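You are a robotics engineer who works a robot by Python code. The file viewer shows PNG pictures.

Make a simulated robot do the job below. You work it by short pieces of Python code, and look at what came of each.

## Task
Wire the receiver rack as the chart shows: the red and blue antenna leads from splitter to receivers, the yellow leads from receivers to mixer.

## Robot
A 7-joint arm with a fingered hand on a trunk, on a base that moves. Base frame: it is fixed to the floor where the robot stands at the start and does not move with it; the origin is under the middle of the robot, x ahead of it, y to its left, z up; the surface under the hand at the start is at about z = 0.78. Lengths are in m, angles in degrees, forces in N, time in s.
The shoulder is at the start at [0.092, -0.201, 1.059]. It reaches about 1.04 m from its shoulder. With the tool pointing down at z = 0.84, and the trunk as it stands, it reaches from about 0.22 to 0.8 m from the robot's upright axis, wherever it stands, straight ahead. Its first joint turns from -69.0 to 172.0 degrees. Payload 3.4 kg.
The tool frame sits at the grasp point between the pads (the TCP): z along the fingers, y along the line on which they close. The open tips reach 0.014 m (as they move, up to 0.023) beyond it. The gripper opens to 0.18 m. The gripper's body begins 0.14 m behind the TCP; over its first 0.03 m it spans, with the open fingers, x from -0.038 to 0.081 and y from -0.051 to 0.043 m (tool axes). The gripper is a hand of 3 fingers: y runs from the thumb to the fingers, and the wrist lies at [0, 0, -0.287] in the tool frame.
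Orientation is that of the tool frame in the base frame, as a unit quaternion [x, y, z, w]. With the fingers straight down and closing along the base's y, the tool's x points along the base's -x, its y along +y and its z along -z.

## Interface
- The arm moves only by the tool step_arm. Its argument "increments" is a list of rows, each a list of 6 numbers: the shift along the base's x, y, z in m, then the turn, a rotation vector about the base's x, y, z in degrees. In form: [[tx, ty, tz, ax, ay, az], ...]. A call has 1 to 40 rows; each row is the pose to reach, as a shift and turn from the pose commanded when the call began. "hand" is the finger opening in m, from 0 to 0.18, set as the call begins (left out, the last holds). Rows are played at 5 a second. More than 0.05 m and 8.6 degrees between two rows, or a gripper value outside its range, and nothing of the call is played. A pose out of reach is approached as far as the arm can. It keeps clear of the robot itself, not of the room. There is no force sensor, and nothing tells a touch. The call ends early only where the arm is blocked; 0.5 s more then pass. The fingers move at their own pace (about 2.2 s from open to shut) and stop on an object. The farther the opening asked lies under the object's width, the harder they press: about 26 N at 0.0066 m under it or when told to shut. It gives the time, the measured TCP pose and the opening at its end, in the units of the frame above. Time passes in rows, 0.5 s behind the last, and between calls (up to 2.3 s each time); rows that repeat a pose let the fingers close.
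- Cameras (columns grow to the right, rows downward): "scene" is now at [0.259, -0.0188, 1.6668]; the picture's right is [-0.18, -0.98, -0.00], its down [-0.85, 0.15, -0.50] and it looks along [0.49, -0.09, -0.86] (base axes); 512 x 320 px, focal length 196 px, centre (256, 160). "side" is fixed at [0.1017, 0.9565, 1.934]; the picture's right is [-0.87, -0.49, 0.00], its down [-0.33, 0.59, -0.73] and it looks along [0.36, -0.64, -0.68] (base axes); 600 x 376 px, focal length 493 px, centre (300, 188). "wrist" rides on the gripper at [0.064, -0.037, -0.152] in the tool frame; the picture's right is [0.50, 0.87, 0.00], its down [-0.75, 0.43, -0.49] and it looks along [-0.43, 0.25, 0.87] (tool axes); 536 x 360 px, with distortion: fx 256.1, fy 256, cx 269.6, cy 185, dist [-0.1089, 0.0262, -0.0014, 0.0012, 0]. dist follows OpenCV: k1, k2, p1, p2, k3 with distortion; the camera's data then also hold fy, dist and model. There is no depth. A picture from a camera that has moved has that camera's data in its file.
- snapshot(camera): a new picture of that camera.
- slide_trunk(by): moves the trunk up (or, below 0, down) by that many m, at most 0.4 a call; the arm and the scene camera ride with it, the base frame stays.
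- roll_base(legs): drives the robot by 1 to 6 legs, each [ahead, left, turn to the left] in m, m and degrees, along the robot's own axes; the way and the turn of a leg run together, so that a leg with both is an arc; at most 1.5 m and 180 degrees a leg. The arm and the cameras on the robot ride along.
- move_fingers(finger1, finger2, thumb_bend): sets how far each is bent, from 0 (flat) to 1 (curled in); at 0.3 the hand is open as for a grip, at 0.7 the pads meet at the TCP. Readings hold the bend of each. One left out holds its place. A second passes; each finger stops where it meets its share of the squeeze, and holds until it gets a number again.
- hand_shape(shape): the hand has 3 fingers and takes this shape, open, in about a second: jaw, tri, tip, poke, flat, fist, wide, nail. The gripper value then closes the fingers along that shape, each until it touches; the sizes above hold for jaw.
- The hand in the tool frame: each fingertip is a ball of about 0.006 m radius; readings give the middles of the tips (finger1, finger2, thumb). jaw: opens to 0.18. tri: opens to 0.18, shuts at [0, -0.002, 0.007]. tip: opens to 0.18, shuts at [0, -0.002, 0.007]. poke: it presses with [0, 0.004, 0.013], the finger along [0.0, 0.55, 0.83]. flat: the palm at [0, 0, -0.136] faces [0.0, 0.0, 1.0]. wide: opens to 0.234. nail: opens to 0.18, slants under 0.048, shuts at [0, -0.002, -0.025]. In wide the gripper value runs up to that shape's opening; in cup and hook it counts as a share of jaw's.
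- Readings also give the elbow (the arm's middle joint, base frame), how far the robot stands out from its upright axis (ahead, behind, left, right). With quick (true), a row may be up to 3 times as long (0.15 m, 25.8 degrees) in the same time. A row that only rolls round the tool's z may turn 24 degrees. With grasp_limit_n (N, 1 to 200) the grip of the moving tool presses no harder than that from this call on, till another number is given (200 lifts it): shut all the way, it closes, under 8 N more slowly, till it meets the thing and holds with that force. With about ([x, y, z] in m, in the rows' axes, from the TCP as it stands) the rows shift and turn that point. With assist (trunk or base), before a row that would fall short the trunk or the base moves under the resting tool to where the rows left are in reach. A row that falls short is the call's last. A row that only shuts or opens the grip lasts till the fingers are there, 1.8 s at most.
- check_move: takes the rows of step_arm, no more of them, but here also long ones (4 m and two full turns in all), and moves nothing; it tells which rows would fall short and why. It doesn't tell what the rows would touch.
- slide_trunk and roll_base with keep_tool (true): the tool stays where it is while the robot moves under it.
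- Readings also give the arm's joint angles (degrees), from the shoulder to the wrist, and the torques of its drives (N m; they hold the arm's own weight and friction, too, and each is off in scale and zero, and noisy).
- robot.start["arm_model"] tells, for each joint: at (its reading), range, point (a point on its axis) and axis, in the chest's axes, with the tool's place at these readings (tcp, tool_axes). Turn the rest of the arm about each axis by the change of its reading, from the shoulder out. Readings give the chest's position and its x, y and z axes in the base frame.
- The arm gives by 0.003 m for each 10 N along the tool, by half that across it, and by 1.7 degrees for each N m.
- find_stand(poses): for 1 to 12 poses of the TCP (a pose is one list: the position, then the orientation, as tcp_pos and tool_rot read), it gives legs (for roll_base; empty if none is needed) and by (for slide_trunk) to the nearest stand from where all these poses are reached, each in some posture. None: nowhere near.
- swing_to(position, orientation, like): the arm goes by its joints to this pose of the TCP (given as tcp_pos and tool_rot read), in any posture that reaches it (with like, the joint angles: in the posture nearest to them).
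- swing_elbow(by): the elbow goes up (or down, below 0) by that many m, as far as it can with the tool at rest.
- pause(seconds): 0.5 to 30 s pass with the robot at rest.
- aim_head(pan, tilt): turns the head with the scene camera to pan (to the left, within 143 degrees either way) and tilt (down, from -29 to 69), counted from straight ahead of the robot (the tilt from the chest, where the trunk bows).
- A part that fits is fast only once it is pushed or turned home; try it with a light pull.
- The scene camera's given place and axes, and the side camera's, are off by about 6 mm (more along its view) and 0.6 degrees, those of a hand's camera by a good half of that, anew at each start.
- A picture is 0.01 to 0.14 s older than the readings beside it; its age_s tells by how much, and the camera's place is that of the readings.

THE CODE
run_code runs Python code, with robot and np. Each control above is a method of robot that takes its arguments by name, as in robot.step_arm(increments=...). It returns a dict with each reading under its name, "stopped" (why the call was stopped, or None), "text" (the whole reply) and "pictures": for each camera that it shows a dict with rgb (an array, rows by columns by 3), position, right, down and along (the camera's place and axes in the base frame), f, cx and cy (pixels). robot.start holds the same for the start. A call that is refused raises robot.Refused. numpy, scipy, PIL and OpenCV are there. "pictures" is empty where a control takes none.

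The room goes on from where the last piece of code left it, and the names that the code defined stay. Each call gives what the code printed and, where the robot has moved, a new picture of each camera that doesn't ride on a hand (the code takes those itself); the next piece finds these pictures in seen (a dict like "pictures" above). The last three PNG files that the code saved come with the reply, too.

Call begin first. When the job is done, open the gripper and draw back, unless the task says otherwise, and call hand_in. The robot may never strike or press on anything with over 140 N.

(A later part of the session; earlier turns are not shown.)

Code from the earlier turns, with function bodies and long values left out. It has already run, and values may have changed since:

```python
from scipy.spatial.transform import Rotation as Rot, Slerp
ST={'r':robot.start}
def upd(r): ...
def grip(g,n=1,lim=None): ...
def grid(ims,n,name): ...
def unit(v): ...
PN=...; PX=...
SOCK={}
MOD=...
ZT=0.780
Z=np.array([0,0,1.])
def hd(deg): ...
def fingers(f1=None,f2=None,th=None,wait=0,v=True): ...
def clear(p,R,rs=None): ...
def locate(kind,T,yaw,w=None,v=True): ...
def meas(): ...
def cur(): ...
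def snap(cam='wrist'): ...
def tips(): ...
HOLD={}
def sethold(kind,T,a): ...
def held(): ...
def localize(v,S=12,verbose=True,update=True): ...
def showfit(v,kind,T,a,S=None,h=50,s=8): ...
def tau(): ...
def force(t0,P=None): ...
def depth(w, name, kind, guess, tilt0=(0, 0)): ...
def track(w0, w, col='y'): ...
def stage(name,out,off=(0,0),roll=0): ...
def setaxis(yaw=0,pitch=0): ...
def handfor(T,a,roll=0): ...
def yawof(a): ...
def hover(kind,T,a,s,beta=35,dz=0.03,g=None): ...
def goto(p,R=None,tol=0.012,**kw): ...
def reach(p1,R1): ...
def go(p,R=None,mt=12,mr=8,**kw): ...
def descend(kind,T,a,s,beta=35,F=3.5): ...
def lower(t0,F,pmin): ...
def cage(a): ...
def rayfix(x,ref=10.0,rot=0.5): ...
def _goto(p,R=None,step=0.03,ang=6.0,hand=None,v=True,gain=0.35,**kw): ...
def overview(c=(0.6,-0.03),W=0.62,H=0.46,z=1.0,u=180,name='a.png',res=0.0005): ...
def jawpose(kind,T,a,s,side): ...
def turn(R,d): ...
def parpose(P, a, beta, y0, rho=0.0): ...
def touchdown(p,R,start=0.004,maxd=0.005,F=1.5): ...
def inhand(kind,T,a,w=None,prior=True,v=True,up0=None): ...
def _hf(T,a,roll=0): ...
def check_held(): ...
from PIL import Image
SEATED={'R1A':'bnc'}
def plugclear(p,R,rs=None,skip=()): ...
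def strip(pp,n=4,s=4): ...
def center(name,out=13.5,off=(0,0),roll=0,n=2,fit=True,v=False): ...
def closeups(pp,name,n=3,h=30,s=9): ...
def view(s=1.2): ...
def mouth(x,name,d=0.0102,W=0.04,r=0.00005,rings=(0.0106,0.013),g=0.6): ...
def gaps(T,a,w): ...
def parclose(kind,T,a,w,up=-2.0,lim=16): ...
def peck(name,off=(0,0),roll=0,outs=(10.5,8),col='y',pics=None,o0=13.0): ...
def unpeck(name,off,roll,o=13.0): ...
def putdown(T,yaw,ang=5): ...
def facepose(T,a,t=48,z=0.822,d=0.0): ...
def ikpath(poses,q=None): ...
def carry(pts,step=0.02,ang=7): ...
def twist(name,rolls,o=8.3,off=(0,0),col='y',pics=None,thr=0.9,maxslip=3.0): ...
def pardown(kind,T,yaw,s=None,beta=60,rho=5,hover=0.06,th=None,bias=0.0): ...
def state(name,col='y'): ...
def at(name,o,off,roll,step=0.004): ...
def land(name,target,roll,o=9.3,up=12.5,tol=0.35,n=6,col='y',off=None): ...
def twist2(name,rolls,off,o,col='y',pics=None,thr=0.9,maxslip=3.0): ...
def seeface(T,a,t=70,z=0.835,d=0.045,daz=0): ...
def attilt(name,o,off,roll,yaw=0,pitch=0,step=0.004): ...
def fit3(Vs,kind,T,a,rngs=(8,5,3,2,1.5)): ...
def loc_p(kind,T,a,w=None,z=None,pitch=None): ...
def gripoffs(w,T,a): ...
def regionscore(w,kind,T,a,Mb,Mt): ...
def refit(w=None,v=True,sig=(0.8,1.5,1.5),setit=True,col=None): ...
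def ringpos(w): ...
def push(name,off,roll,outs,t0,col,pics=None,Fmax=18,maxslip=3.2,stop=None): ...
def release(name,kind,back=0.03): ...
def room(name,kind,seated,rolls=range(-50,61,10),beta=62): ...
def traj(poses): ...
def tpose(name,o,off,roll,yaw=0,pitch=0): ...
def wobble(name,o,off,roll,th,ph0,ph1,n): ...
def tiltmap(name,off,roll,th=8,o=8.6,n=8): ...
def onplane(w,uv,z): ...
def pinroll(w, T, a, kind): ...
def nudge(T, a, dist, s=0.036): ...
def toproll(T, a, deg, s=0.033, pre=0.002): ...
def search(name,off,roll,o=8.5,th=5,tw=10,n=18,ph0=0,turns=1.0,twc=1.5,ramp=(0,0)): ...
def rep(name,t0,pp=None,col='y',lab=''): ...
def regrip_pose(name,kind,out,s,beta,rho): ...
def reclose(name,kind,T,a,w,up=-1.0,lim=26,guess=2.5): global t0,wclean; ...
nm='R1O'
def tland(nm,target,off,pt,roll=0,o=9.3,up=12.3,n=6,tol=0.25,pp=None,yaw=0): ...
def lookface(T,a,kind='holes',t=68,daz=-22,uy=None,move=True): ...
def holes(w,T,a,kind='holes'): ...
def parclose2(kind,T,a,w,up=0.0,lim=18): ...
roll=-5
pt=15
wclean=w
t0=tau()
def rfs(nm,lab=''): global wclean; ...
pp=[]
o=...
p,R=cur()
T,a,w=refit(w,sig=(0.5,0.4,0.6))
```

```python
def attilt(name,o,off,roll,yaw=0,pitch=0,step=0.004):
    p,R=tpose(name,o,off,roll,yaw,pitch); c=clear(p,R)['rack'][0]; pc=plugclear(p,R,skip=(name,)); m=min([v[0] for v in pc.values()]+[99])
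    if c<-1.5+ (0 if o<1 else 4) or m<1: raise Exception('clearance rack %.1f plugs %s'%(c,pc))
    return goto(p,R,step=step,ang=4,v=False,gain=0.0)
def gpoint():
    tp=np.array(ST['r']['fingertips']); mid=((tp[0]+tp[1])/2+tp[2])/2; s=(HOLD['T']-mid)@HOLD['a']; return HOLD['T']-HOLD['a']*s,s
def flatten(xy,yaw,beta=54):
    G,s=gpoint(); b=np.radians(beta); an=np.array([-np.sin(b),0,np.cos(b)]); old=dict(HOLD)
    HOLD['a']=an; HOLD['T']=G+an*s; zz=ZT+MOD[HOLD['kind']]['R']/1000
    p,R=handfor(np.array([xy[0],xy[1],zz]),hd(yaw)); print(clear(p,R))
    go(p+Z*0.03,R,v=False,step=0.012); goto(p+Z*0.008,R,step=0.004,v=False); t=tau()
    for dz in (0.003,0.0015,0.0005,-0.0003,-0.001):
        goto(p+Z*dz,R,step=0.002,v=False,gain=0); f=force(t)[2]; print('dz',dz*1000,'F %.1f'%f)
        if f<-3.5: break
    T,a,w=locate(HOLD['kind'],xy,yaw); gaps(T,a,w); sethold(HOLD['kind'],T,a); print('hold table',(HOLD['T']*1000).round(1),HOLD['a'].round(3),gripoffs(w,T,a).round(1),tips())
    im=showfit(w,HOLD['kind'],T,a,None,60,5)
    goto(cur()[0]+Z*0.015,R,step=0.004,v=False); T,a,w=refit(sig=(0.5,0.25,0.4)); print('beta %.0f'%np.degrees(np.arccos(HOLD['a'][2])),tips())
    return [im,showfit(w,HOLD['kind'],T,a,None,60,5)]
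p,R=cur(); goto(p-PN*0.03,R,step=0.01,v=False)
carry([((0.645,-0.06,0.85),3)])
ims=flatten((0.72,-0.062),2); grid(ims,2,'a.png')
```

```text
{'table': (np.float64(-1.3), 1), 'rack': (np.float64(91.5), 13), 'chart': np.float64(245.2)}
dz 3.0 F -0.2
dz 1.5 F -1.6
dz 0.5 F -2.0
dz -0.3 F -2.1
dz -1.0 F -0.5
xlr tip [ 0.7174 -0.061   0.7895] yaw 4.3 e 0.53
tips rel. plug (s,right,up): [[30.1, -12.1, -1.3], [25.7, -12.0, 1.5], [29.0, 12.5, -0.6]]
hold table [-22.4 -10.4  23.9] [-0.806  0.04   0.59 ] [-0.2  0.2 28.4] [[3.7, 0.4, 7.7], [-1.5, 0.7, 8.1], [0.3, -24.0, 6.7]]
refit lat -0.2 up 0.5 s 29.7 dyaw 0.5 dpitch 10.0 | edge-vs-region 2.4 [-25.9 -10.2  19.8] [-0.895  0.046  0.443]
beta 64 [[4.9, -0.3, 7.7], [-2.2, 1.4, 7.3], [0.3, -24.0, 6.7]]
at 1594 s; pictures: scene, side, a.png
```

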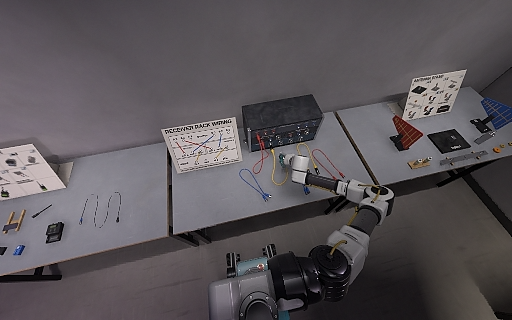

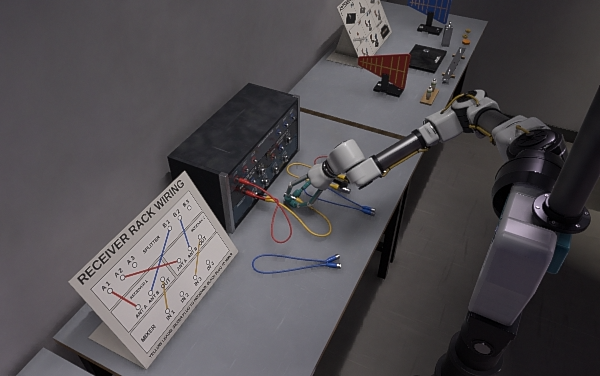

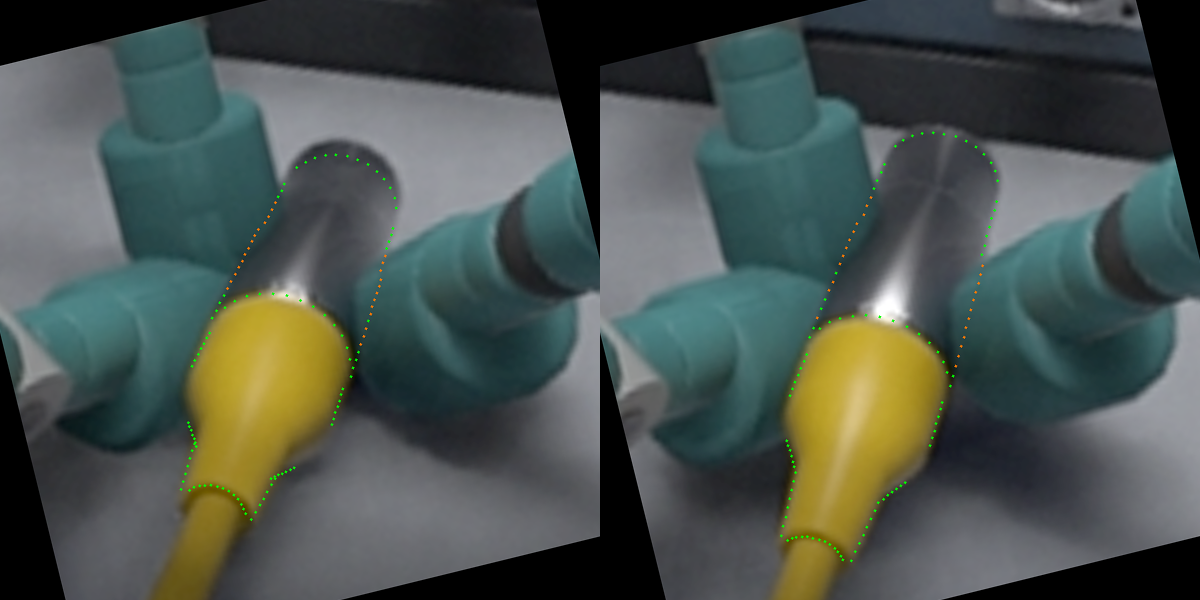

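```python
def setoffs(w,up=None,s=None):
    T=w['tcp']+w['R'].apply(HOLD['T']); a=w['R'].apply(HOLD['a']); o=gripoffs(w,T,a); u=unit(w['R'].apply(HOLD['u'])); u=unit(u-a*(u@a))
    if up is not None: T=T+u*(up-o[1])/1000
    if s is not None: T=T+a*(s-o[2])/1000
    HOLD['T']=w['R'].inv().apply(T-w['tcp'])
w=snap(); setoffs(w,-0.7,31); T,a,w=refit(w,sig=(0.5,0.4,1.2))
carry([((0.66,-0.06,0.889),3)])
roll=-5
w=stage(nm,28,(0,0),roll); T,a,w=refit(w,sig=(0.5,0.3,0.8))
w=stage(nm,15,(0,0),roll); T,a,w=refit(w,sig=(0.5,0.25,0.6))
a1=showfit(w,'xlr',T,a,SOCK[nm],60,5)
for yw in (10,15,20): p,R=tpose(nm,9,(1,0),roll,yw,0); print(yw,clear(p,R),plugclear(p,R),reach(p,R))
Image.fromarray(a1).save('a.png')
```

```text
refit lat -0.4 up -0.6 s 31.5 dyaw 0.4 dpitch 1.8 | edge-vs-region 1.4 [-27.5 -10.   20.7] [-0.909  0.042  0.414]
refit lat -0.4 up -0.7 s 31.3 dyaw -0.3 dpitch 5.2 | edge-vs-region 0.4 [-28.4  -9.7  18.1] [-0.942  0.054  0.33 ]
refit lat -0.4 up -0.7 s 31.8 dyaw 0.4 dpitch 2.1 | edge-vs-region 1.0 [-29.3  -9.7  17.2] [-0.954  0.051  0.295]
10 {'table': (np.float64(100.2), 1), 'rack': (np.float64(16.7), 17), 'chart': np.float64(225.9)} {'R1A': (np.float64(78.3), 13), 'A1': (np.float64(91.5), 17), 'IN1': (np.float64(56.5), 1)} None
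15 {'table': (np.float64(100.2), 1), 'rack': (np.float64(19.6), 17), 'chart': np.float64(228.2)} {'R1A': (np.float64(80.3), 13), 'A1': (np.float64(93.1), 17), 'IN1': (np.float64(58.6), 1)} None
20 {'table': (np.float64(100.2), 1), 'rack': (np.float64(21.6), 14), 'chart': np.float64(230.7)} {'R1A': (np.float64(81.8), 14), 'A1': (np.float64(94.9), 17), 'IN1': (np.float64(60.9), 1)} None
at 1597 s; pictures: scene, side, a.png
```

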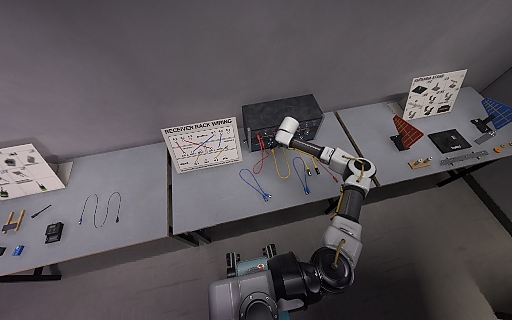

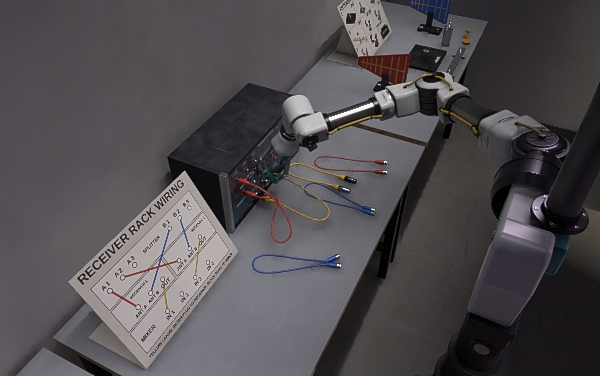

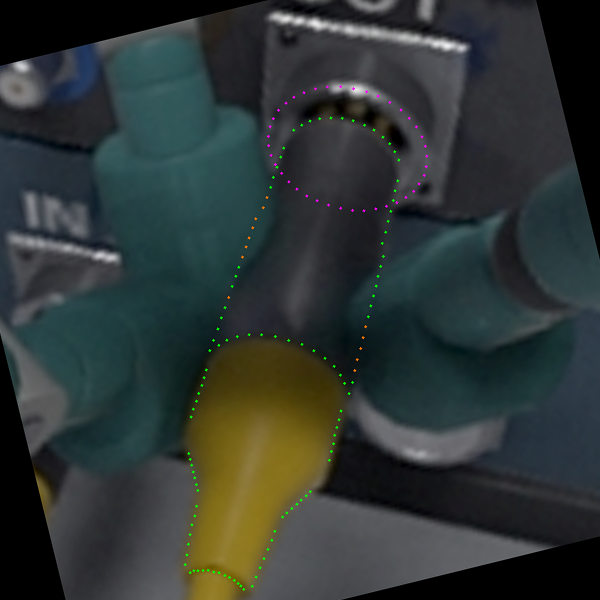

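```python
yw=15
attilt(nm,15,(-1.5,0),roll,yw,0); w=localize(snap(),verbose=False); T,a,w=refit(w,sig=(0.5,0.2,0.4)); a1=showfit(w,'xlr',T,a,SOCK[nm],50,4)
attilt(nm,13,(-1.5,0),roll,yw,0); t0=tau(); pp=[]; o,p_,y_,F,w=rfs(nm,'13'); pp.append(w); off=np.array([-1.5,0])-0.7*(o[1:]-[-1.5,0])
attilt(nm,11.2,off,roll,yw,0); o,p_,y_,F,w=rfs(nm,'11.2'); pp.append(w); print(off)
grid([a1]+[mouth(x,nm,r=0.0001) for x in pp]+[showfit(w,'xlr',w['tcp']+w['R'].apply(HOLD['T']),w['R'].apply(HOLD['a']),SOCK[nm],50,4)],4,'a.png')
```

```text
refit lat -0.3 up -0.8 s 31.7 dyaw 0.5 dpitch -0.0 | edge-vs-region 0.3 [-29.2 -10.2  17.2] [-0.955  0.041  0.295]
13 tip [13.2 -0.8 -0.1] pitch -0.1 yaw 15.0 F [0. 0. 0.] grip [-0.3 -0.8 31.6] beta 73
11.2 tip [11.4 -1.6 -0.1] pitch 0.0 yaw 15.0 F [0.1 0.1 0.2] grip [-0.3 -0.8 31.7] beta 73
[-2.0062  0.0941]
at 1600 s; pictures: scene, side, a.png
```

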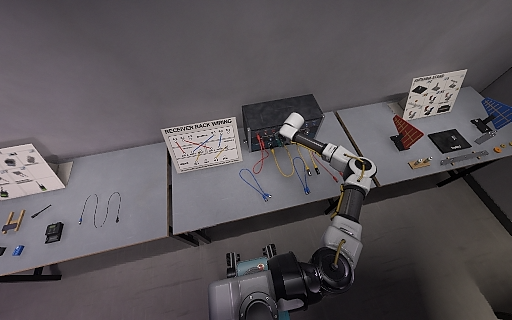

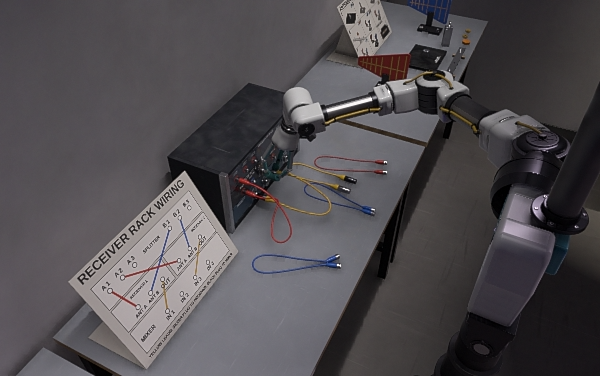

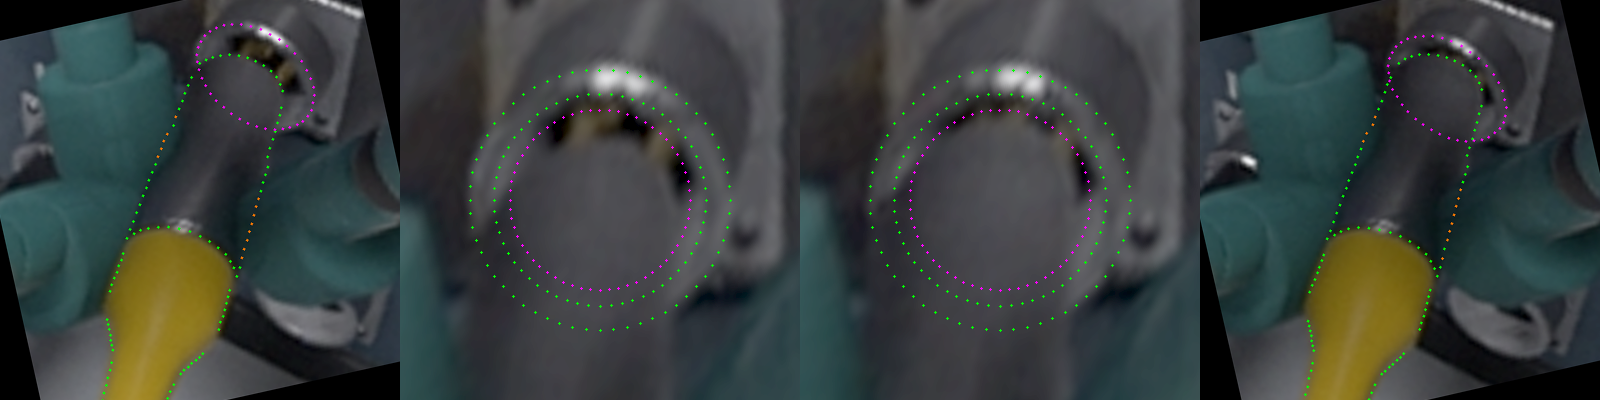

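```python
HM={}
def mz(nm,lab='',pp=None):
    # measure the plug without changing the hold used for commands
    keep=(HOLD['T'].copy(),HOLD['a'].copy())
    if HM: HOLD['T'],HOLD['a']=HM['T'],HM['a']
    try:
        w=localize(snap(),update=False,verbose=False,S=20); T,a,w=refit(w,sig=(0.5,0.2,0.4),v=False); HM.update(T=HOLD['T'],a=HOLD['a'])
    finally: HOLD['T'],HOLD['a']=keep
    f=lambda X: np.array([-(X-SOCK[nm])@PN,(X-SOCK[nm])@PX,(X-SOCK[nm])[2]])*1000
    F=force(t0,held()[0]); o=f(T); h=f(w['tcp']+w['R'].apply(HOLD['T'])); pt=np.degrees(np.arcsin(a[2])); y_=yawof(a)-yawof(PN)
    print(lab,'tip',o.round(1),'hand',h.round(1),'pitch %.1f yaw %.1f'%(pt,y_),'F',F.round(1),'grip',gripoffs(w,T,a).round(1),'beta %.0f'%np.degrees(np.arccos(HM['a'][2])))
    if pp is not None: pp.append(w)
    return o,h,F
pp=[]
for oo,dx in ((11,-0.5),(11,0.6),(11,1.8),(10,1.8),(9,1.8)):
    attilt(nm,oo,(dx,0),roll,yw,0); o,h,F=mz(nm,'o %.1f dx %.1f'%(oo,dx),pp)
    if np.abs(F).max()>4: break
grid([mouth(x,nm,r=0.000125) for x in pp],5,'a.png')
```

```text
o 11.0 dx -0.5 tip [11.6 -0.9 -0.2] hand [11.5 -0.4 -0.3] pitch -0.1 yaw 15.7 F [0.1 0.5 0.2] grip [-0.4 -0.8 31.7] beta 73
o 11.0 dx 0.6 tip [11.7 -0.8 -0.3] hand [11.4  0.  -0.1] pitch -0.6 yaw 16.3 F [0.1 0.9 0.5] grip [-0.5 -0.9 31.6] beta 73
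o 11.0 dx 1.8 tip [12.1 -0.8 -0.4] hand [11.4  1.2  0.2] pitch -1.2 yaw 18.1 F [ 0.9  1.6 -0.3] grip [-0.3 -0.7 31.7] beta 72
o 10.0 dx 1.8 tip [12.1 -1.  -0.3] hand [10.7  2.2 -0.6] pitch 0.6 yaw 20.0 F [2.1 1.8 0. ] grip [ 0.  -1.1 31.4] beta 74
o 9.0 dx 1.8 tip [11.5 -1.  -0.4] hand [10.   2.2 -0.7] pitch 0.6 yaw 19.9 F [2.2 1.5 0.8] grip [-0.1 -1.1 31.4] beta 74
at 1603 s; pictures: scene, side, a.png
```

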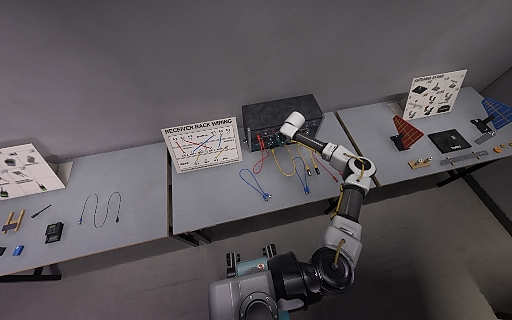

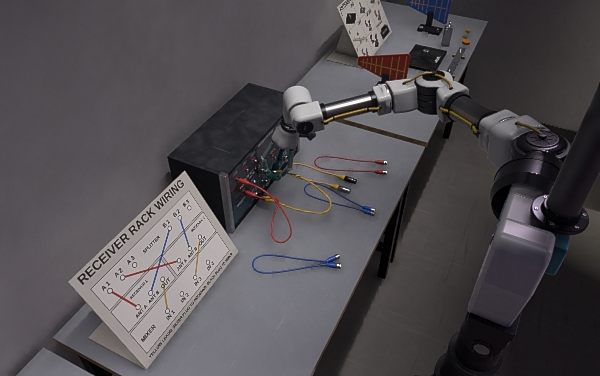

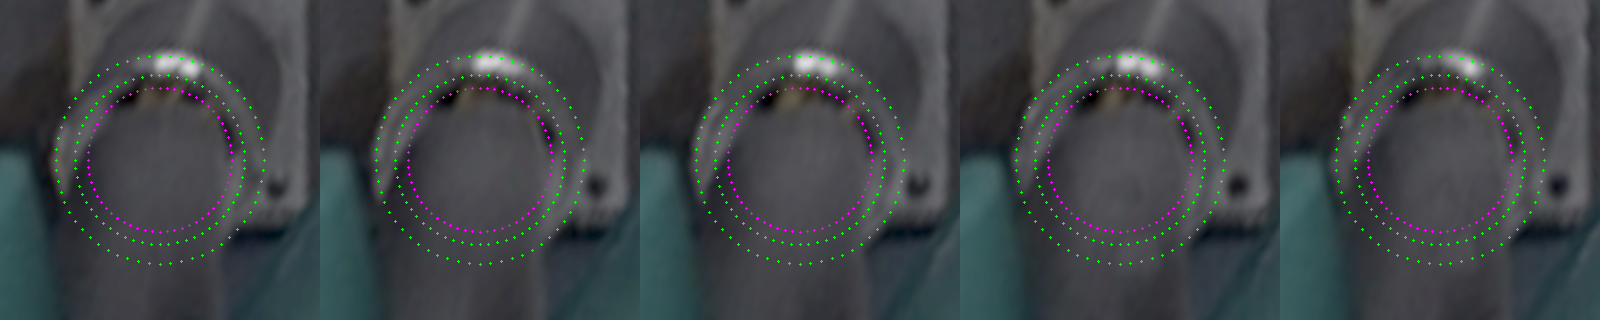

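```python
attilt(nm,11.3,(-2.5,0),roll,yw,0); pp=[]; data=[]
for r_ in (5,15,-15,-25):
    attilt(nm,13.5,(-2.5,0),roll,yw,0); roll=r_
    attilt(nm,13.5,(-2.5,0),roll,yw,0); w=localize(snap(),verbose=False); T,a,w=refit(w,sig=(0.5,0.2,0.4),v=False); HM.clear()
    attilt(nm,11.2,(-2.2,0),roll,yw,0); t0=tau(); mz(nm,'roll %d free '%roll)
    attilt(nm,11.2,(1.0,0),roll,yw,0); o,h,F=mz(nm,'roll %d press'%roll,pp); data.append((roll,o))
    attilt(nm,11.3,(-2.5,0),roll,yw,0)
grid([mouth(x,nm,r=0.0001) for x in pp],4,'a.png')
```

```text
roll 5 free  tip [11.4 -2.9  0.2] hand [11.2 -2.8  1.6] pitch -2.3 yaw 15.7 F [0. 0. 0.] grip [-0.1 -1.1 31.9] beta 75
roll 5 press tip [11.6 -1.3 -0.7] hand [11.   0.2  0.6] pitch -2.2 yaw 17.8 F [-0.1  1.5  0.2] grip [-0.2 -1.2 31.7] beta 74
roll 15 free  tip [12.2 -2.6  1.2] hand [11.9 -2.5  0.2] pitch 2.2 yaw 14.9 F [0. 0. 0.] grip [-0.4 -1.3 31.1] beta 82
roll 15 press tip [12.1 -2.   0.9] hand [11.2 -0.2 -0.2] pitch 2.1 yaw 18.3 F [ 1.3  1.6 -0.4] grip [-0.5 -0.9 31.4] beta 81
roll -15 free  tip [11.5 -1.8 -0.3] hand [11.4 -1.8 -0.4] pitch 0.1 yaw 15.3 F [0. 0. 0.] grip [-0.2 -0.8 31.6] beta 82
roll -15 press tip [11.6 -0.3  0. ] hand [11.   1.4 -0.8] pitch 1.7 yaw 18.6 F [-0.5  1.6  1.3] grip [ 0.1 -1.1 31.9] beta 84
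roll -25 free  tip [11.1 -2.4 -0.4] hand [11.1 -2.4 -0.3] pitch 0.3 yaw 15.2 F [0. 0. 0.] grip [-0.  -1.2 31. ] beta 83
roll -25 press tip [10.8 -0.5  0.4] hand [10.7  0.6  0.3] pitch 1.0 yaw 17.1 F [0.  1.  0.4] grip [-0.1 -1.3 31.5] beta 84
at 1623 s; pictures: scene, side, a.png
```

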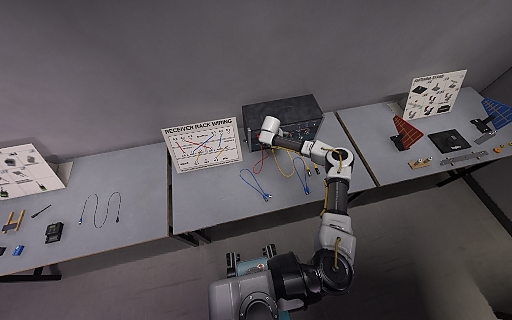

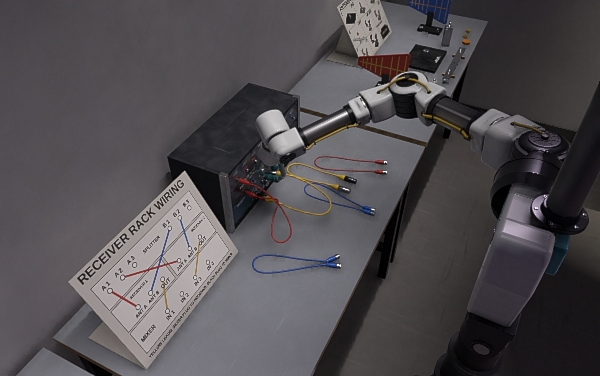

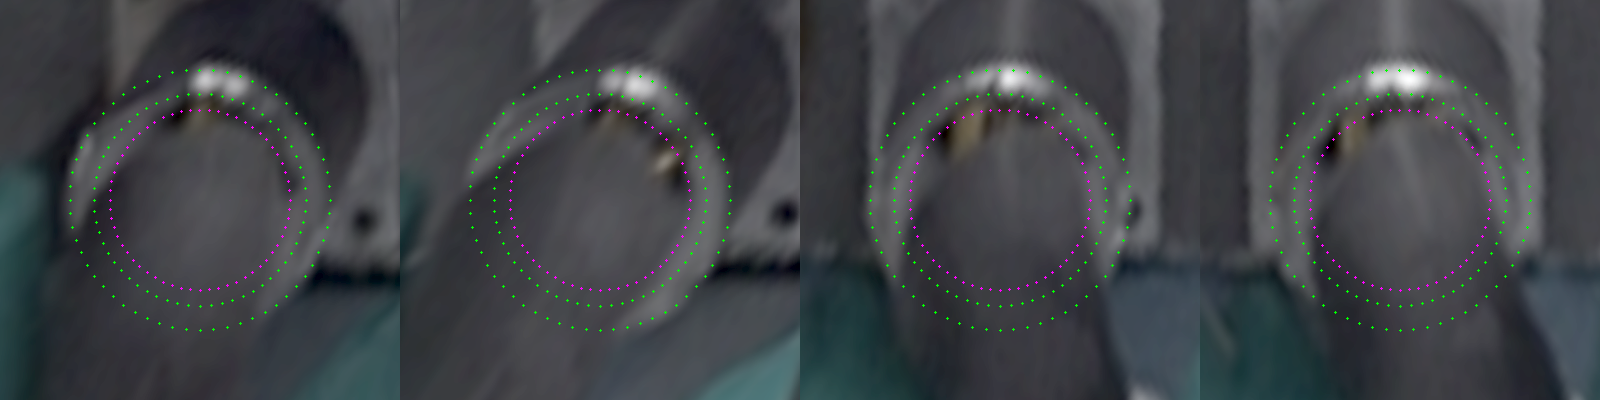

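```python
def probe(r_,pp,yw=15,oo=11.2):
    global roll,t0
    attilt(nm,13.5,(-2.5,0),roll,yw,0); roll=r_
    attilt(nm,13.5,(-2.5,0),roll,yw,0); w=localize(snap(),verbose=False); T,a,w=refit(w,sig=(0.5,0.2,0.4),v=False); HM.clear()
    attilt(nm,oo,(-2.0,0),roll,yw,0); t0=tau(); 
    attilt(nm,oo,(1.4,0),roll,yw,0); o,h,F=mz(nm,'roll %d press'%roll,pp); data.append((roll,o))
    attilt(nm,oo+0.1,(-2.5,0),roll,yw,0)
pp=[]
for r_ in (-35,-45,-28,-20): probe(r_,pp)
grid([mouth(x,nm,r=0.0001) for x in pp],4,'a.png'); print(clear(*cur()),plugclear(*cur()))
```

```text
roll -35 press tip [11.4 -0.5 -0. ] hand [11.1  0.8  0.4] pitch -0.2 yaw 17.0 F [-0.5  0.9  1.2] grip [-0.4 -1.4 31.2] beta 84
roll -45 press tip [11.8 -0.8  0.3] hand [11.4  0.7 -0.5] pitch 1.3 yaw 18.0 F [-0.1  0.5 -0.1] grip [-0.3 -1.4 31.1] beta 86
roll -28 press tip [11.7 -0.2 -0.2] hand [11.3  1.1  0.1] pitch 0.1 yaw 17.4 F [ 1.1  1.6 -0.1] grip [-0.2 -1.2 31.7] beta 85
roll -20 press tip [11.7  0.1  0.1] hand [11.4  0.9  0.1] pitch 0.2 yaw 16.2 F [ 0.8  0.7 -0. ] grip [-0.1 -1.4 31.5] beta 87
{'table': (np.float64(98.1), 1), 'rack': (np.float64(7.3), 17), 'chart': np.float64(196.4)} {'R1A': (np.float64(62.9), 15), 'A1': (np.float64(65.4), 17), 'IN1': (np.float64(54.4), 12)}
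at 1638 s; pictures: scene, side, a.png
```

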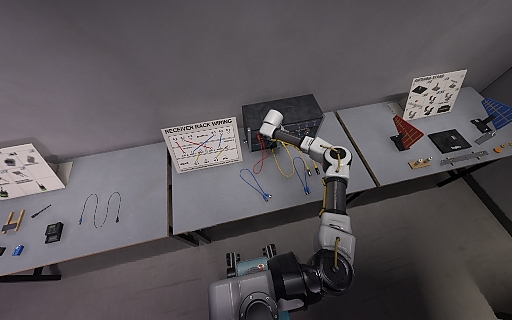

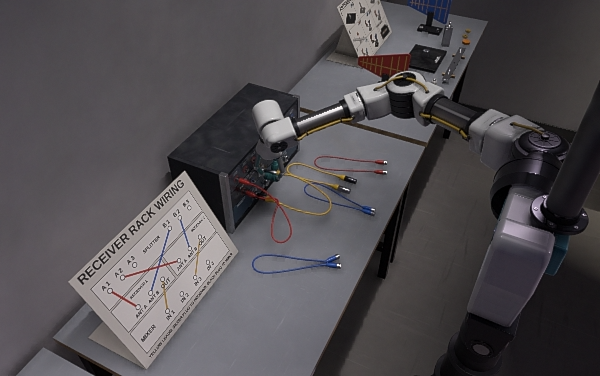

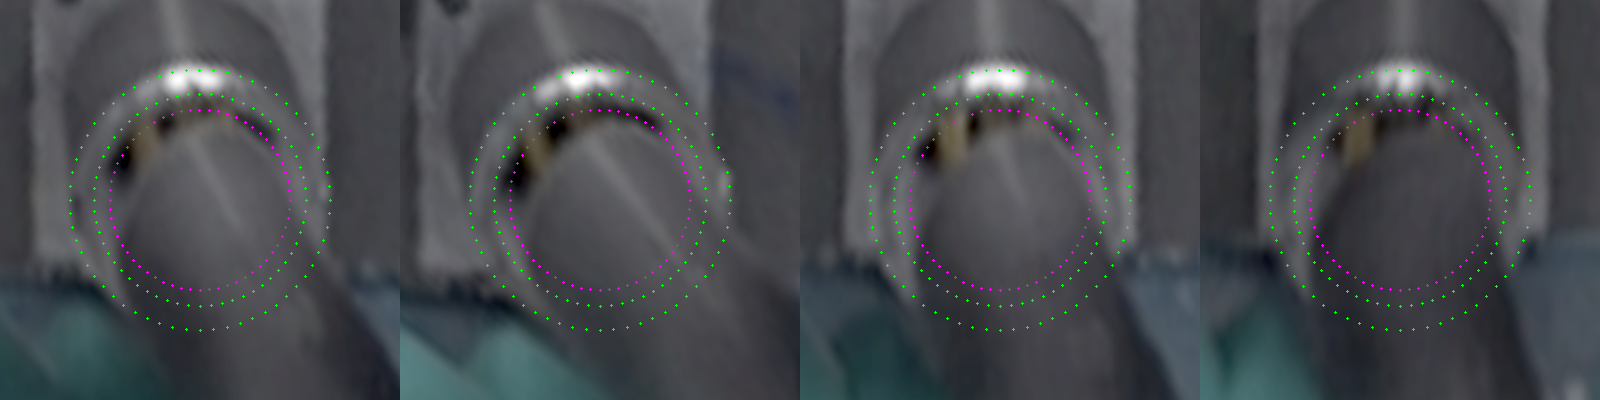

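```python
attilt(nm,14,(-2.5,0),roll,15,0); p,R=cur(); goto(p-PN*0.03,R,step=0.01,v=False)
carry([((0.645,-0.06,0.85),3)])
G,s=gpoint(); b=np.radians(52); an=np.array([-np.sin(b),0,np.cos(b)]); HOLD['a']=an; HOLD['T']=G+an*s
p,R=handfor(np.array([0.72,-0.062,0.7895]),hd(2)); go(p+Z*0.03,R,v=False,step=0.012); goto(p+Z*0.008,R,step=0.004,v=False); t=tau()
for dz in (0.003,0.001,-0.0005,-0.0015):
    goto(p+Z*dz,R,step=0.002,v=False,gain=0); f=force(t)[2]; print('dz',dz*1000,'F %.1f'%f)
    if f<-4: break
upd(robot.pause(seconds=6)); grip(0.0,3,lim=26); upd(robot.pause(seconds=2))
T,a,w=refit(sig=(0.5,0.4,0.8)); print('pitch %.1f'%np.degrees(np.arcsin(a[2])),T,tips()); a1=showfit(w,'xlr',T,a,None,60,5)
goto(cur()[0]+Z*0.015,R,step=0.004,v=False); T,a,w=refit(sig=(0.5,0.25,0.5)); T,a,w=refit(w,sig=(0.5,0.25,0.5)); print('beta %.0f'%np.degrees(np.arccos(HOLD['a'][2])),tips())
grid([a1,showfit(w,'xlr',T,a,None,60,5)],2,'a.png')
```

```text
dz 3.0 F -0.2
dz 1.0 F -1.2
dz -0.5 F -2.0
dz -1.5 F -2.3
refit lat -0.3 up -1.4 s 32.1 dyaw -0.4 dpitch 7.0 | edge-vs-region 0.7 [-26.2 -10.   24.8] [-0.856  0.018  0.517]
pitch 7.0 [ 0.7202 -0.0611  0.792 ] [[4.5, 1.3, 7.4], [-1.8, 1.1, 6.7], [-0.3, -22.9, 6.9]]
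refit lat -0.5 up -1.1 s 32.1 dyaw -0.0 dpitch 9.5 | edge-vs-region 0.7 [-28.5  -9.6  20.1] [-0.928  0.032  0.371]
refit lat -0.5 up -1.1 s 32.1 dyaw 0.0 dpitch 0.0 | edge-vs-region 0.5 [-28.5  -9.6  20. ] [-0.928  0.032  0.371]
beta 68 [[5.9, 0.5, 8.0], [-1.8, 1.1, 6.7], [-0.3, -22.9, 6.9]]
at 1657 s; pictures: scene, side, a.png
```

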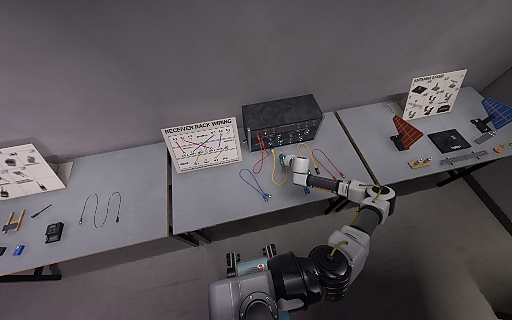

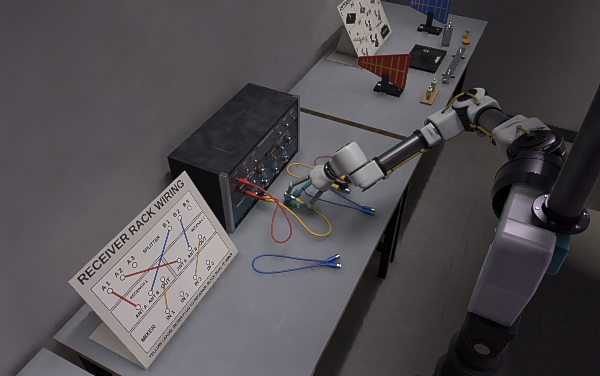

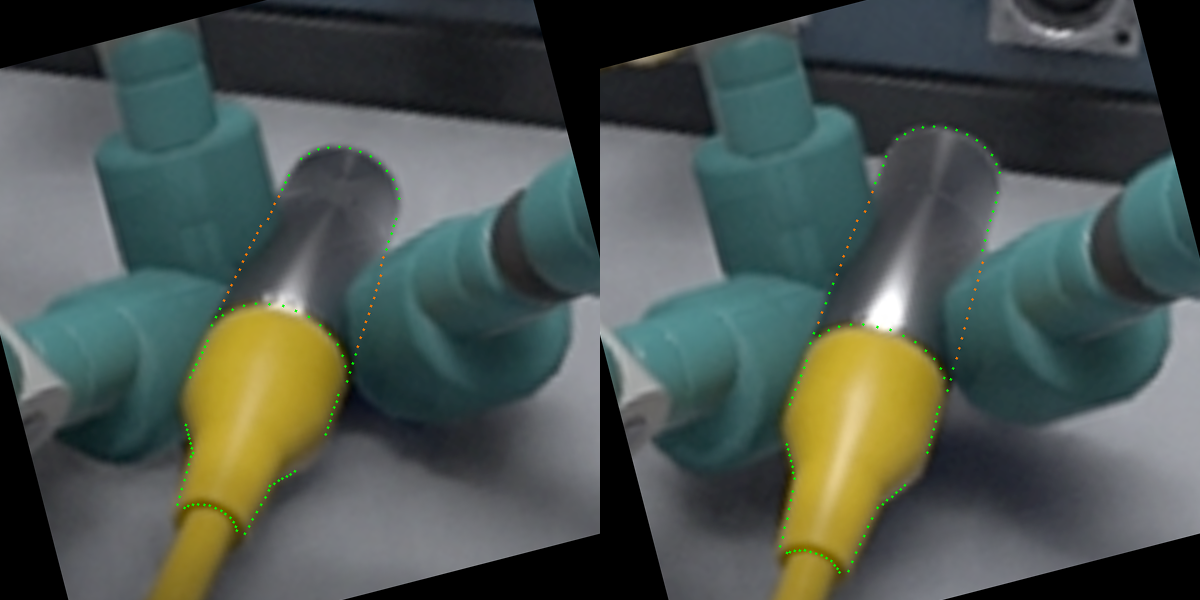

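```python
carry([((0.66,-0.062,0.885),10)])
roll=-22; yw=12
attilt(nm,22,(-1.5,0),roll,yw,0,step=0.008); w=localize(snap(),verbose=False); T,a,w=refit(w,sig=(0.5,0.2,0.4))
attilt(nm,14,(-1.5,0),roll,yw,0); w=localize(snap(),verbose=False); T,a,w=refit(w,sig=(0.5,0.2,0.4)); HM.clear()
attilt(nm,12.3,(-1.5,0),roll,yw,0); t0=tau(); pp=[]; o,h,F=mz(nm,'12.3',pp); dz=-0.7*o[2]
attilt(nm,10.9,(-1.0,dz),roll,yw,0); o,h,F=mz(nm,'10.9',pp); dz-=0.5*o[2]
attilt(nm,10.8,(1.2,dz),roll,yw,0); o,h,F=mz(nm,'press',pp)
attilt(nm,9.3,(1.2,dz),roll,yw,0); o,h,F=mz(nm,'9.3',pp)
grid([mouth(x,nm,r=0.0001) for x in pp],4,'a.png'); print(dz)
```

```text
refit lat -0.4 up -1.8 s 32.6 dyaw 0.5 dpitch 5.4 | edge-vs-region 0.8 [-29.5  -9.9  17.1] [-0.959  0.031  0.281]
refit lat -0.5 up -1.9 s 32.7 dyaw -0.1 dpitch 0.8 | edge-vs-region 0.7 [-29.7  -9.7  16.8] [-0.963  0.034  0.268]
12.3 tip [12.3 -1.6 -0.2] hand [12.4 -1.6 -0.2] pitch -0.1 yaw 11.9 F [0. 0. 0.] grip [-0.5 -2.  32.8] beta 75
10.9 tip [10.6 -1.1 -0.3] hand [10.7 -1.1 -0.2] pitch -0.2 yaw 11.9 F [-0.5 -0.4  0.4] grip [-0.6 -2.1 32.8] beta 75
press tip [10.7 -0.2 -0.6] hand [10.7  0.4  0. ] pitch -0.9 yaw 12.7 F [ 0.9  0.4 -0.3] grip [-0.2 -1.9 32.6] beta 74
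9.3 tip [ 9.7 -0.5  0.8] hand [9.9 1.4 0.1] pitch 1.3 yaw 15.0 F [ 2.2  1.3 -0.1] grip [-0.4 -1.9 32.4] beta 77
0.27906429464911175
at 1665 s; pictures: scene, side, a.png
```

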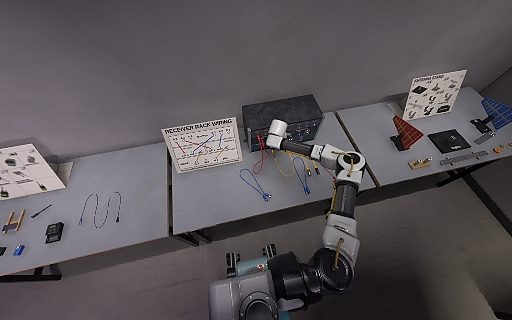

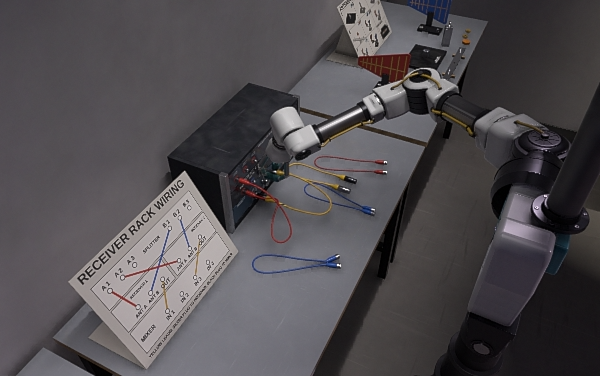

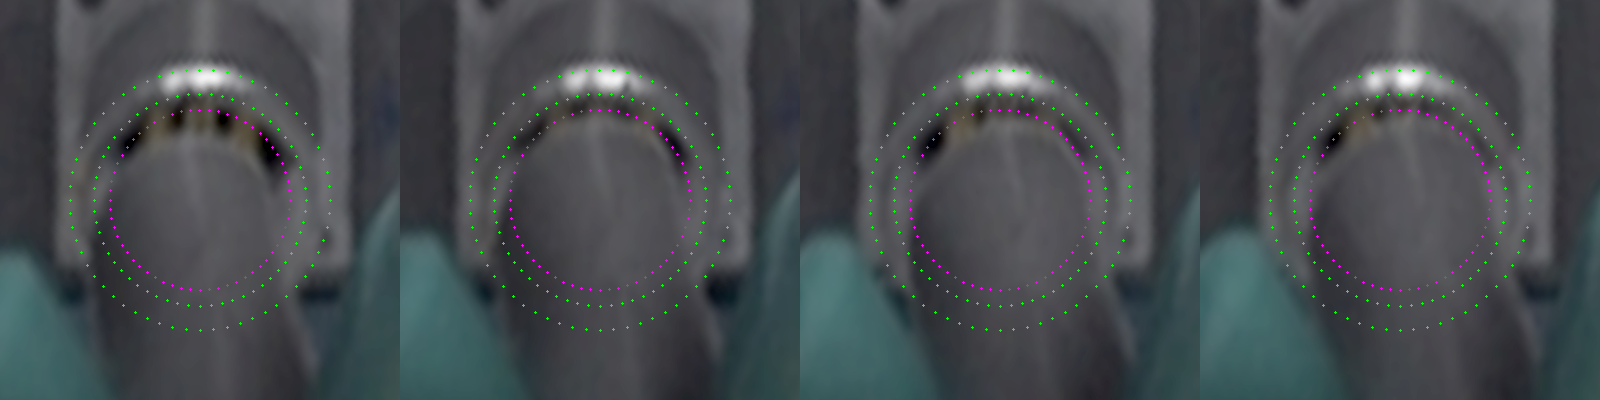

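```python
pp=[]
for y_,oo,dx in ((8,8.8,1.0),(4,8.3,0.8),(0,8,0.6)):
    attilt(nm,oo,(dx,dz),roll,y_,0); o,h,F=mz(nm,'yaw %d'%y_,pp); print(clear(*meas())['rack'])
    if F[0]>6: break
grid([mouth(x,nm,r=0.0001) for x in pp],4,'a.png')
```

```text
yaw 8 tip [ 8.1 -0.9  0.7] hand [8.5 1.1 0. ] pitch 1.8 yaw 11.2 F [-0.4  0.5  0.9] grip [-0.4 -2.  32.5] beta 77
(np.float64(17.0), 17)
yaw 4 tip [ 7.9 -0.5  0.2] hand [ 8.2  0.8 -0.1] pitch 1.1 yaw 6.3 F [-0.6 -0.3  0.8] grip [-0.3 -2.1 32.3] beta 76
(np.float64(12.3), 17)
yaw 0 tip [ 7.2 -0.2 -0.5] hand [ 7.4  0.7 -0.1] pitch 0.0 yaw 1.9 F [-0.3 -0.3  0.7] grip [-0.3 -2.2 32.1] beta 75
(np.float64(5.3), 17)
at 1667 s; pictures: scene, side, a.png
```

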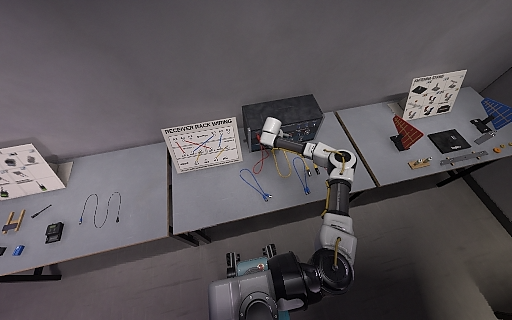

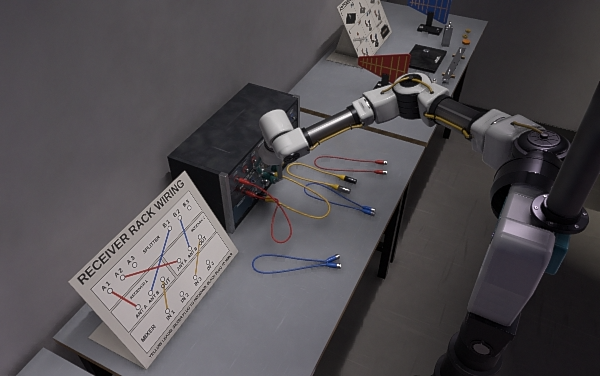

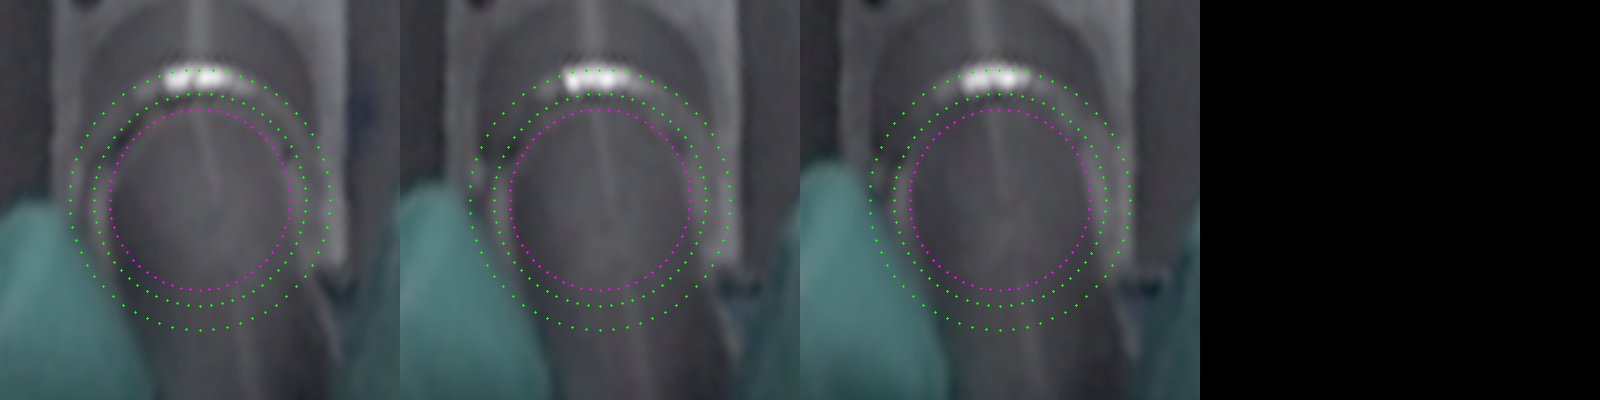

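```python
def leanback(deg):
    G,s=gpoint(); a=Rot.from_rotvec(np.array([0,1.,0])*np.radians(deg)).apply(HOLD['a']); HOLD['a']=a; HOLD['T']=G+a*s
pp=[]
attilt(nm,5.8,(0.2,0.1),roll,0,0); o,h,F=mz(nm,'5.8',pp); print(clear(*meas())['rack'])
leanback(7); print('cmd beta %.0f'%np.degrees(np.arccos(HOLD['a'][2])))
for oo in (5,3.3,1.5):
    attilt(nm,oo,(0.2,0.1),roll,0,0); o,h,F=mz(nm,'o %.1f'%oo,pp); print(clear(*meas())['rack'])
    if F[0]>6: break
grid([mouth(x,nm,r=0.0001) for x in pp],4,'a.png')
```

```text
5.8 tip [ 6.4 -0.1 -1.4] hand [ 6.3  0.7 -0.6] pitch -0.3 yaw 1.7 F [-0.6 -0.7  1.4] grip [-0.3 -2.4 31.8] beta 75
(np.float64(5.3), 17)
cmd beta 67
o 5.0 tip [ 4.9 -0.6 -0.4] hand [4.9 0.3 0.4] pitch -0.3 yaw 1.2 F [ 0.2 -1.5  3.1] grip [-0.9 -2.5 32.1] beta 68
(np.float64(12.9), 14)
o 3.3 tip [ 3.7 -0.7 -1.2] hand [3.4 0.6 0.1] pitch -1.1 yaw 1.7 F [ 1.8 -1.2  1.7] grip [-0.8 -2.6 32.4] beta 67
(np.float64(11.7), 14)
o 1.5 tip [ 2.7 -0.4 -2.1] hand [1.5 0.5 0.1] pitch -2.6 yaw 1.2 F [ 3.  -1.2  2.7] grip [-0.6 -2.9 31.3] beta 66
(np.float64(9.5), 14)
at 1671 s; pictures: scene, side, a.png
```

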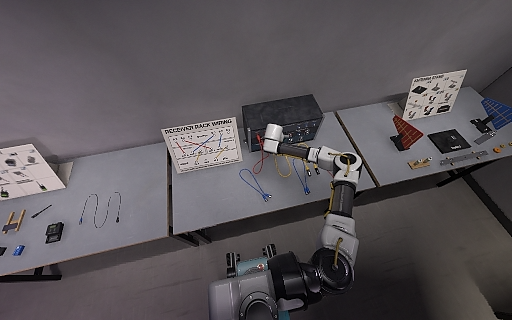

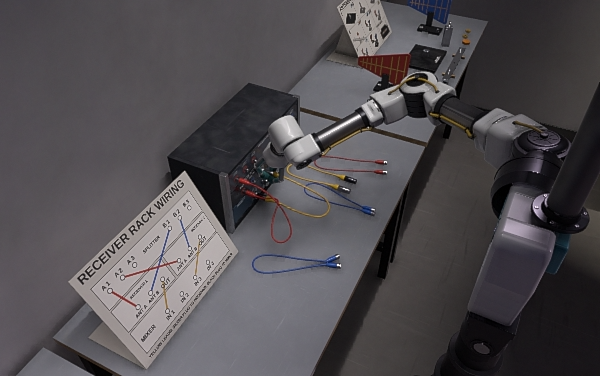

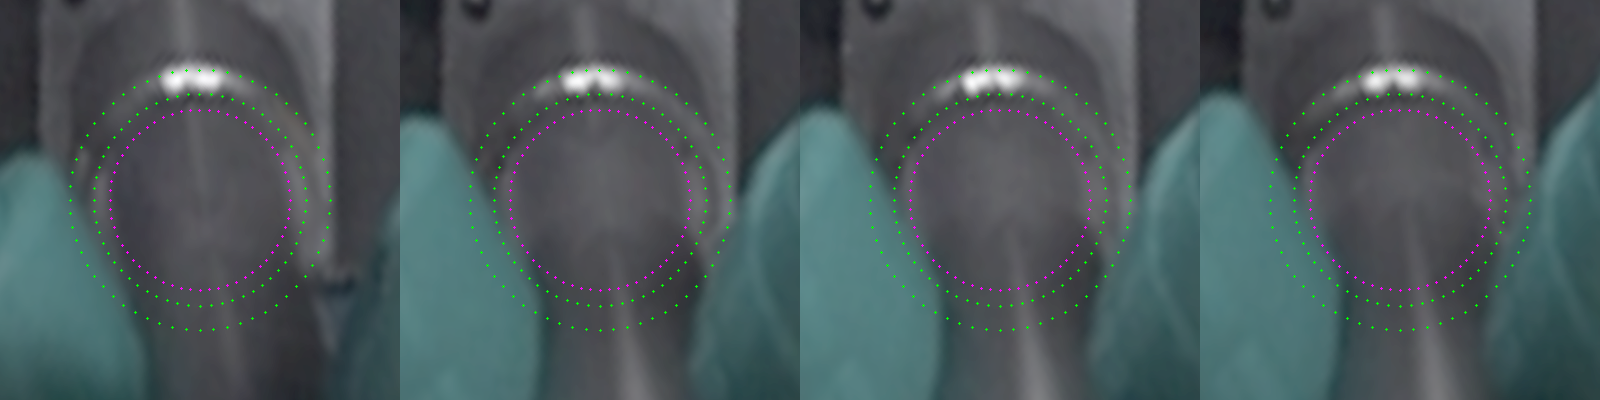

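```python
def dz_(nm,lab=''):
    w=localize(snap(),update=False,verbose=False,S=20); T,a,s=depth(w,nm,HOLD['kind'],2.5 if HOLD['kind']=='xlr' else -1); d=w['tcp']+w['R'].apply(HOLD['T'])-SOCK[nm]; F=force(t0,held()[0])
    h=np.array([-d@PN,d@PX,d[2]])*1000; print(lab,s,'| hand',h.round(1),'F',F.round(1)); return -(T-SOCK[nm])@PN*1000,h,F
for oo in (-0.5,-2.5,-4.5,-6.5):
    attilt(nm,oo,(0.3,0.3-0.15*oo),roll,0,0); out,h,F=dz_(nm,'o %.1f'%oo)
    if F[0]>14: break
h0=h[0]
for oo in (h0+0.5,h0+3,h0+5):
    attilt(nm,oo,(0.2,0.0),roll,0,0); out,h,F=dz_(nm,'o %.1f'%oo)
    if out>4.5: break
```

```text
o -0.5 depth-fit out 2.5 yaw 0.3 pitch -0.9 e 0.32 | hand [ 0.   0.4 -0.7] F [ 3.8 -1.2  4.2]
o -2.5 depth-fit out 2.7 yaw 0.3 pitch -1.3 e 0.27 | hand [-0.2  0.5 -0.6] F [ 5.8 -1.3  4.3]
o -4.5 depth-fit out 2.4 yaw 0.3 pitch -0.9 e 0.28 | hand [-0.6  0.6 -0.7] F [10.4 -0.4  3.7]
o -6.5 depth-fit out 2.1 yaw -0.2 pitch -0.6 e 0.30 | hand [-1.   0.7 -0.7] F [13.3 -0.2  5. ]
o -0.5 depth-fit out 2.7 yaw 0.2 pitch -1.3 e 0.27 | hand [-0.3  0.5 -0.7] F [ 5.3 -0.8  3.1]
o 2.0 depth-fit out 2.1 yaw 0.4 pitch -0.4 e 0.31 | hand [ 0.3  0.4 -0.6] F [-1.2 -1.6  3.7]
o 4.0 depth-fit out 2.4 yaw 0.3 pitch -0.6 e 0.30 | hand [ 0.6  0.3 -0.6] F [-5.  -2.3  4.2]
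at 1675 s; pictures: scene, side
```

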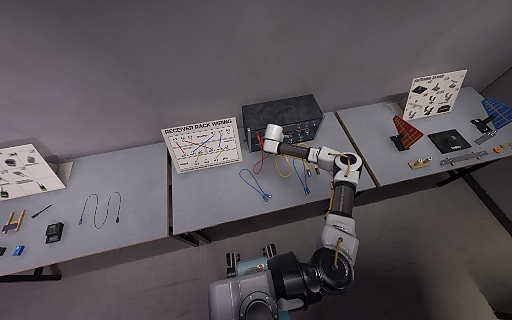

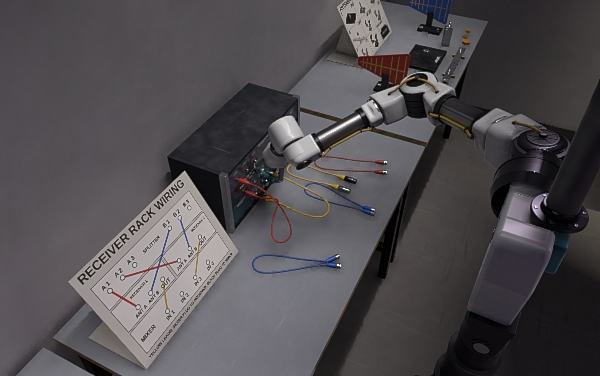

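```python
attilt(nm,0.0,(0.3,-0.8),roll,0,0)
w=release(nm,'xlr',back=0.02); print(SEATED)
fingers(0.70,0.70,0.565,wait=0.6)
p,R=regrip_pose(nm,'xlr',2.3,0.062,50,5); print(clear(p,R),plugclear(p,R,skip=(nm,)))
go(p+Z*0.015,R,step=0.008,ang=5,v=False,mr=3); go(p,R,step=0.004,v=False,mr=3)
w=localize(snap(),verbose=False); T,a,s=depth(w,nm,'xlr',2.5); print(s); g=gaps(T,a,w)
tt=np.array(ST['r']['fingertips'])*1000; dl=-(5.5+2.3)-(tt[:2,1].mean()-0.4)-g[:2,1].mean(); dzz=-(g[:2,2].mean()+g[2,2])/2; print(dl,dzz)
p,R=cur(); goto(p+PX*dl/1000+Z*dzz/1000,R,gain=0.35,v=False); t0=tau()
grip(0.0,5,lim=24); print(tips(),force(t0).round(1))
w=localize(snap(),update=False,verbose=False); T,a,s=depth(w,nm,'xlr',2.5); print(s); g=gaps(T,a,w)
Image.fromarray(showfit(w,'xlr',T,a,SOCK[nm],70,5)).save('a.png')
```

```text
bend [0.68, 0.68, 0.54] tips mm [[9.5, 4.6, 8.2], [-8.7, 5.3, 6.8], [-0.3, -41.9, 7.0]] gap 0.0334 
R1O depth-fit out 2.6 yaw -0.1 pitch 0.3 e 0.23
{'R1A': 'bnc', 'A1': 'bnc', 'IN1': 'xlr', 'R1O': 'xlr'}
bend [0.7, 0.7, 0.56] tips mm [[5.1, 3.9, 7.4], [-6.1, 3.0, 7.6], [0.1, -37.8, 7.3]] gap 0.0271 
{'table': (np.float64(96.1), 1), 'rack': (np.float64(46.1), 13), 'chart': np.float64(231.9)} {'R1A': (np.float64(71.8), 13), 'A1': (np.float64(98.3), 16), 'IN1': (np.float64(47.3), 1)}
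depth-fit out 3.5 yaw -0.2 pitch -0.3 e 0.23
tips rel. plug (s,right,up): [[63.9, -19.5, -2.0], [55.2, -18.0, 4.9], [59.9, 22.3, -2.4]]
7.879638440727662 0.45317362793328986
[[3.0, 2.4, 7.4], [-5.9, 4.4, 7.0], [-0.1, -17.1, 7.3]] [ 2.3 -0.4 -1.5]
depth-fit out -1.5 yaw 0.1 pitch 2.3 e 0.26
tips rel. plug (s,right,up): [[66.9, -8.2, -0.4], [60.1, -9.6, 5.7], [64.6, 11.4, -0.1]]
at 1686 s; pictures: scene, side, b.png, a.png
```

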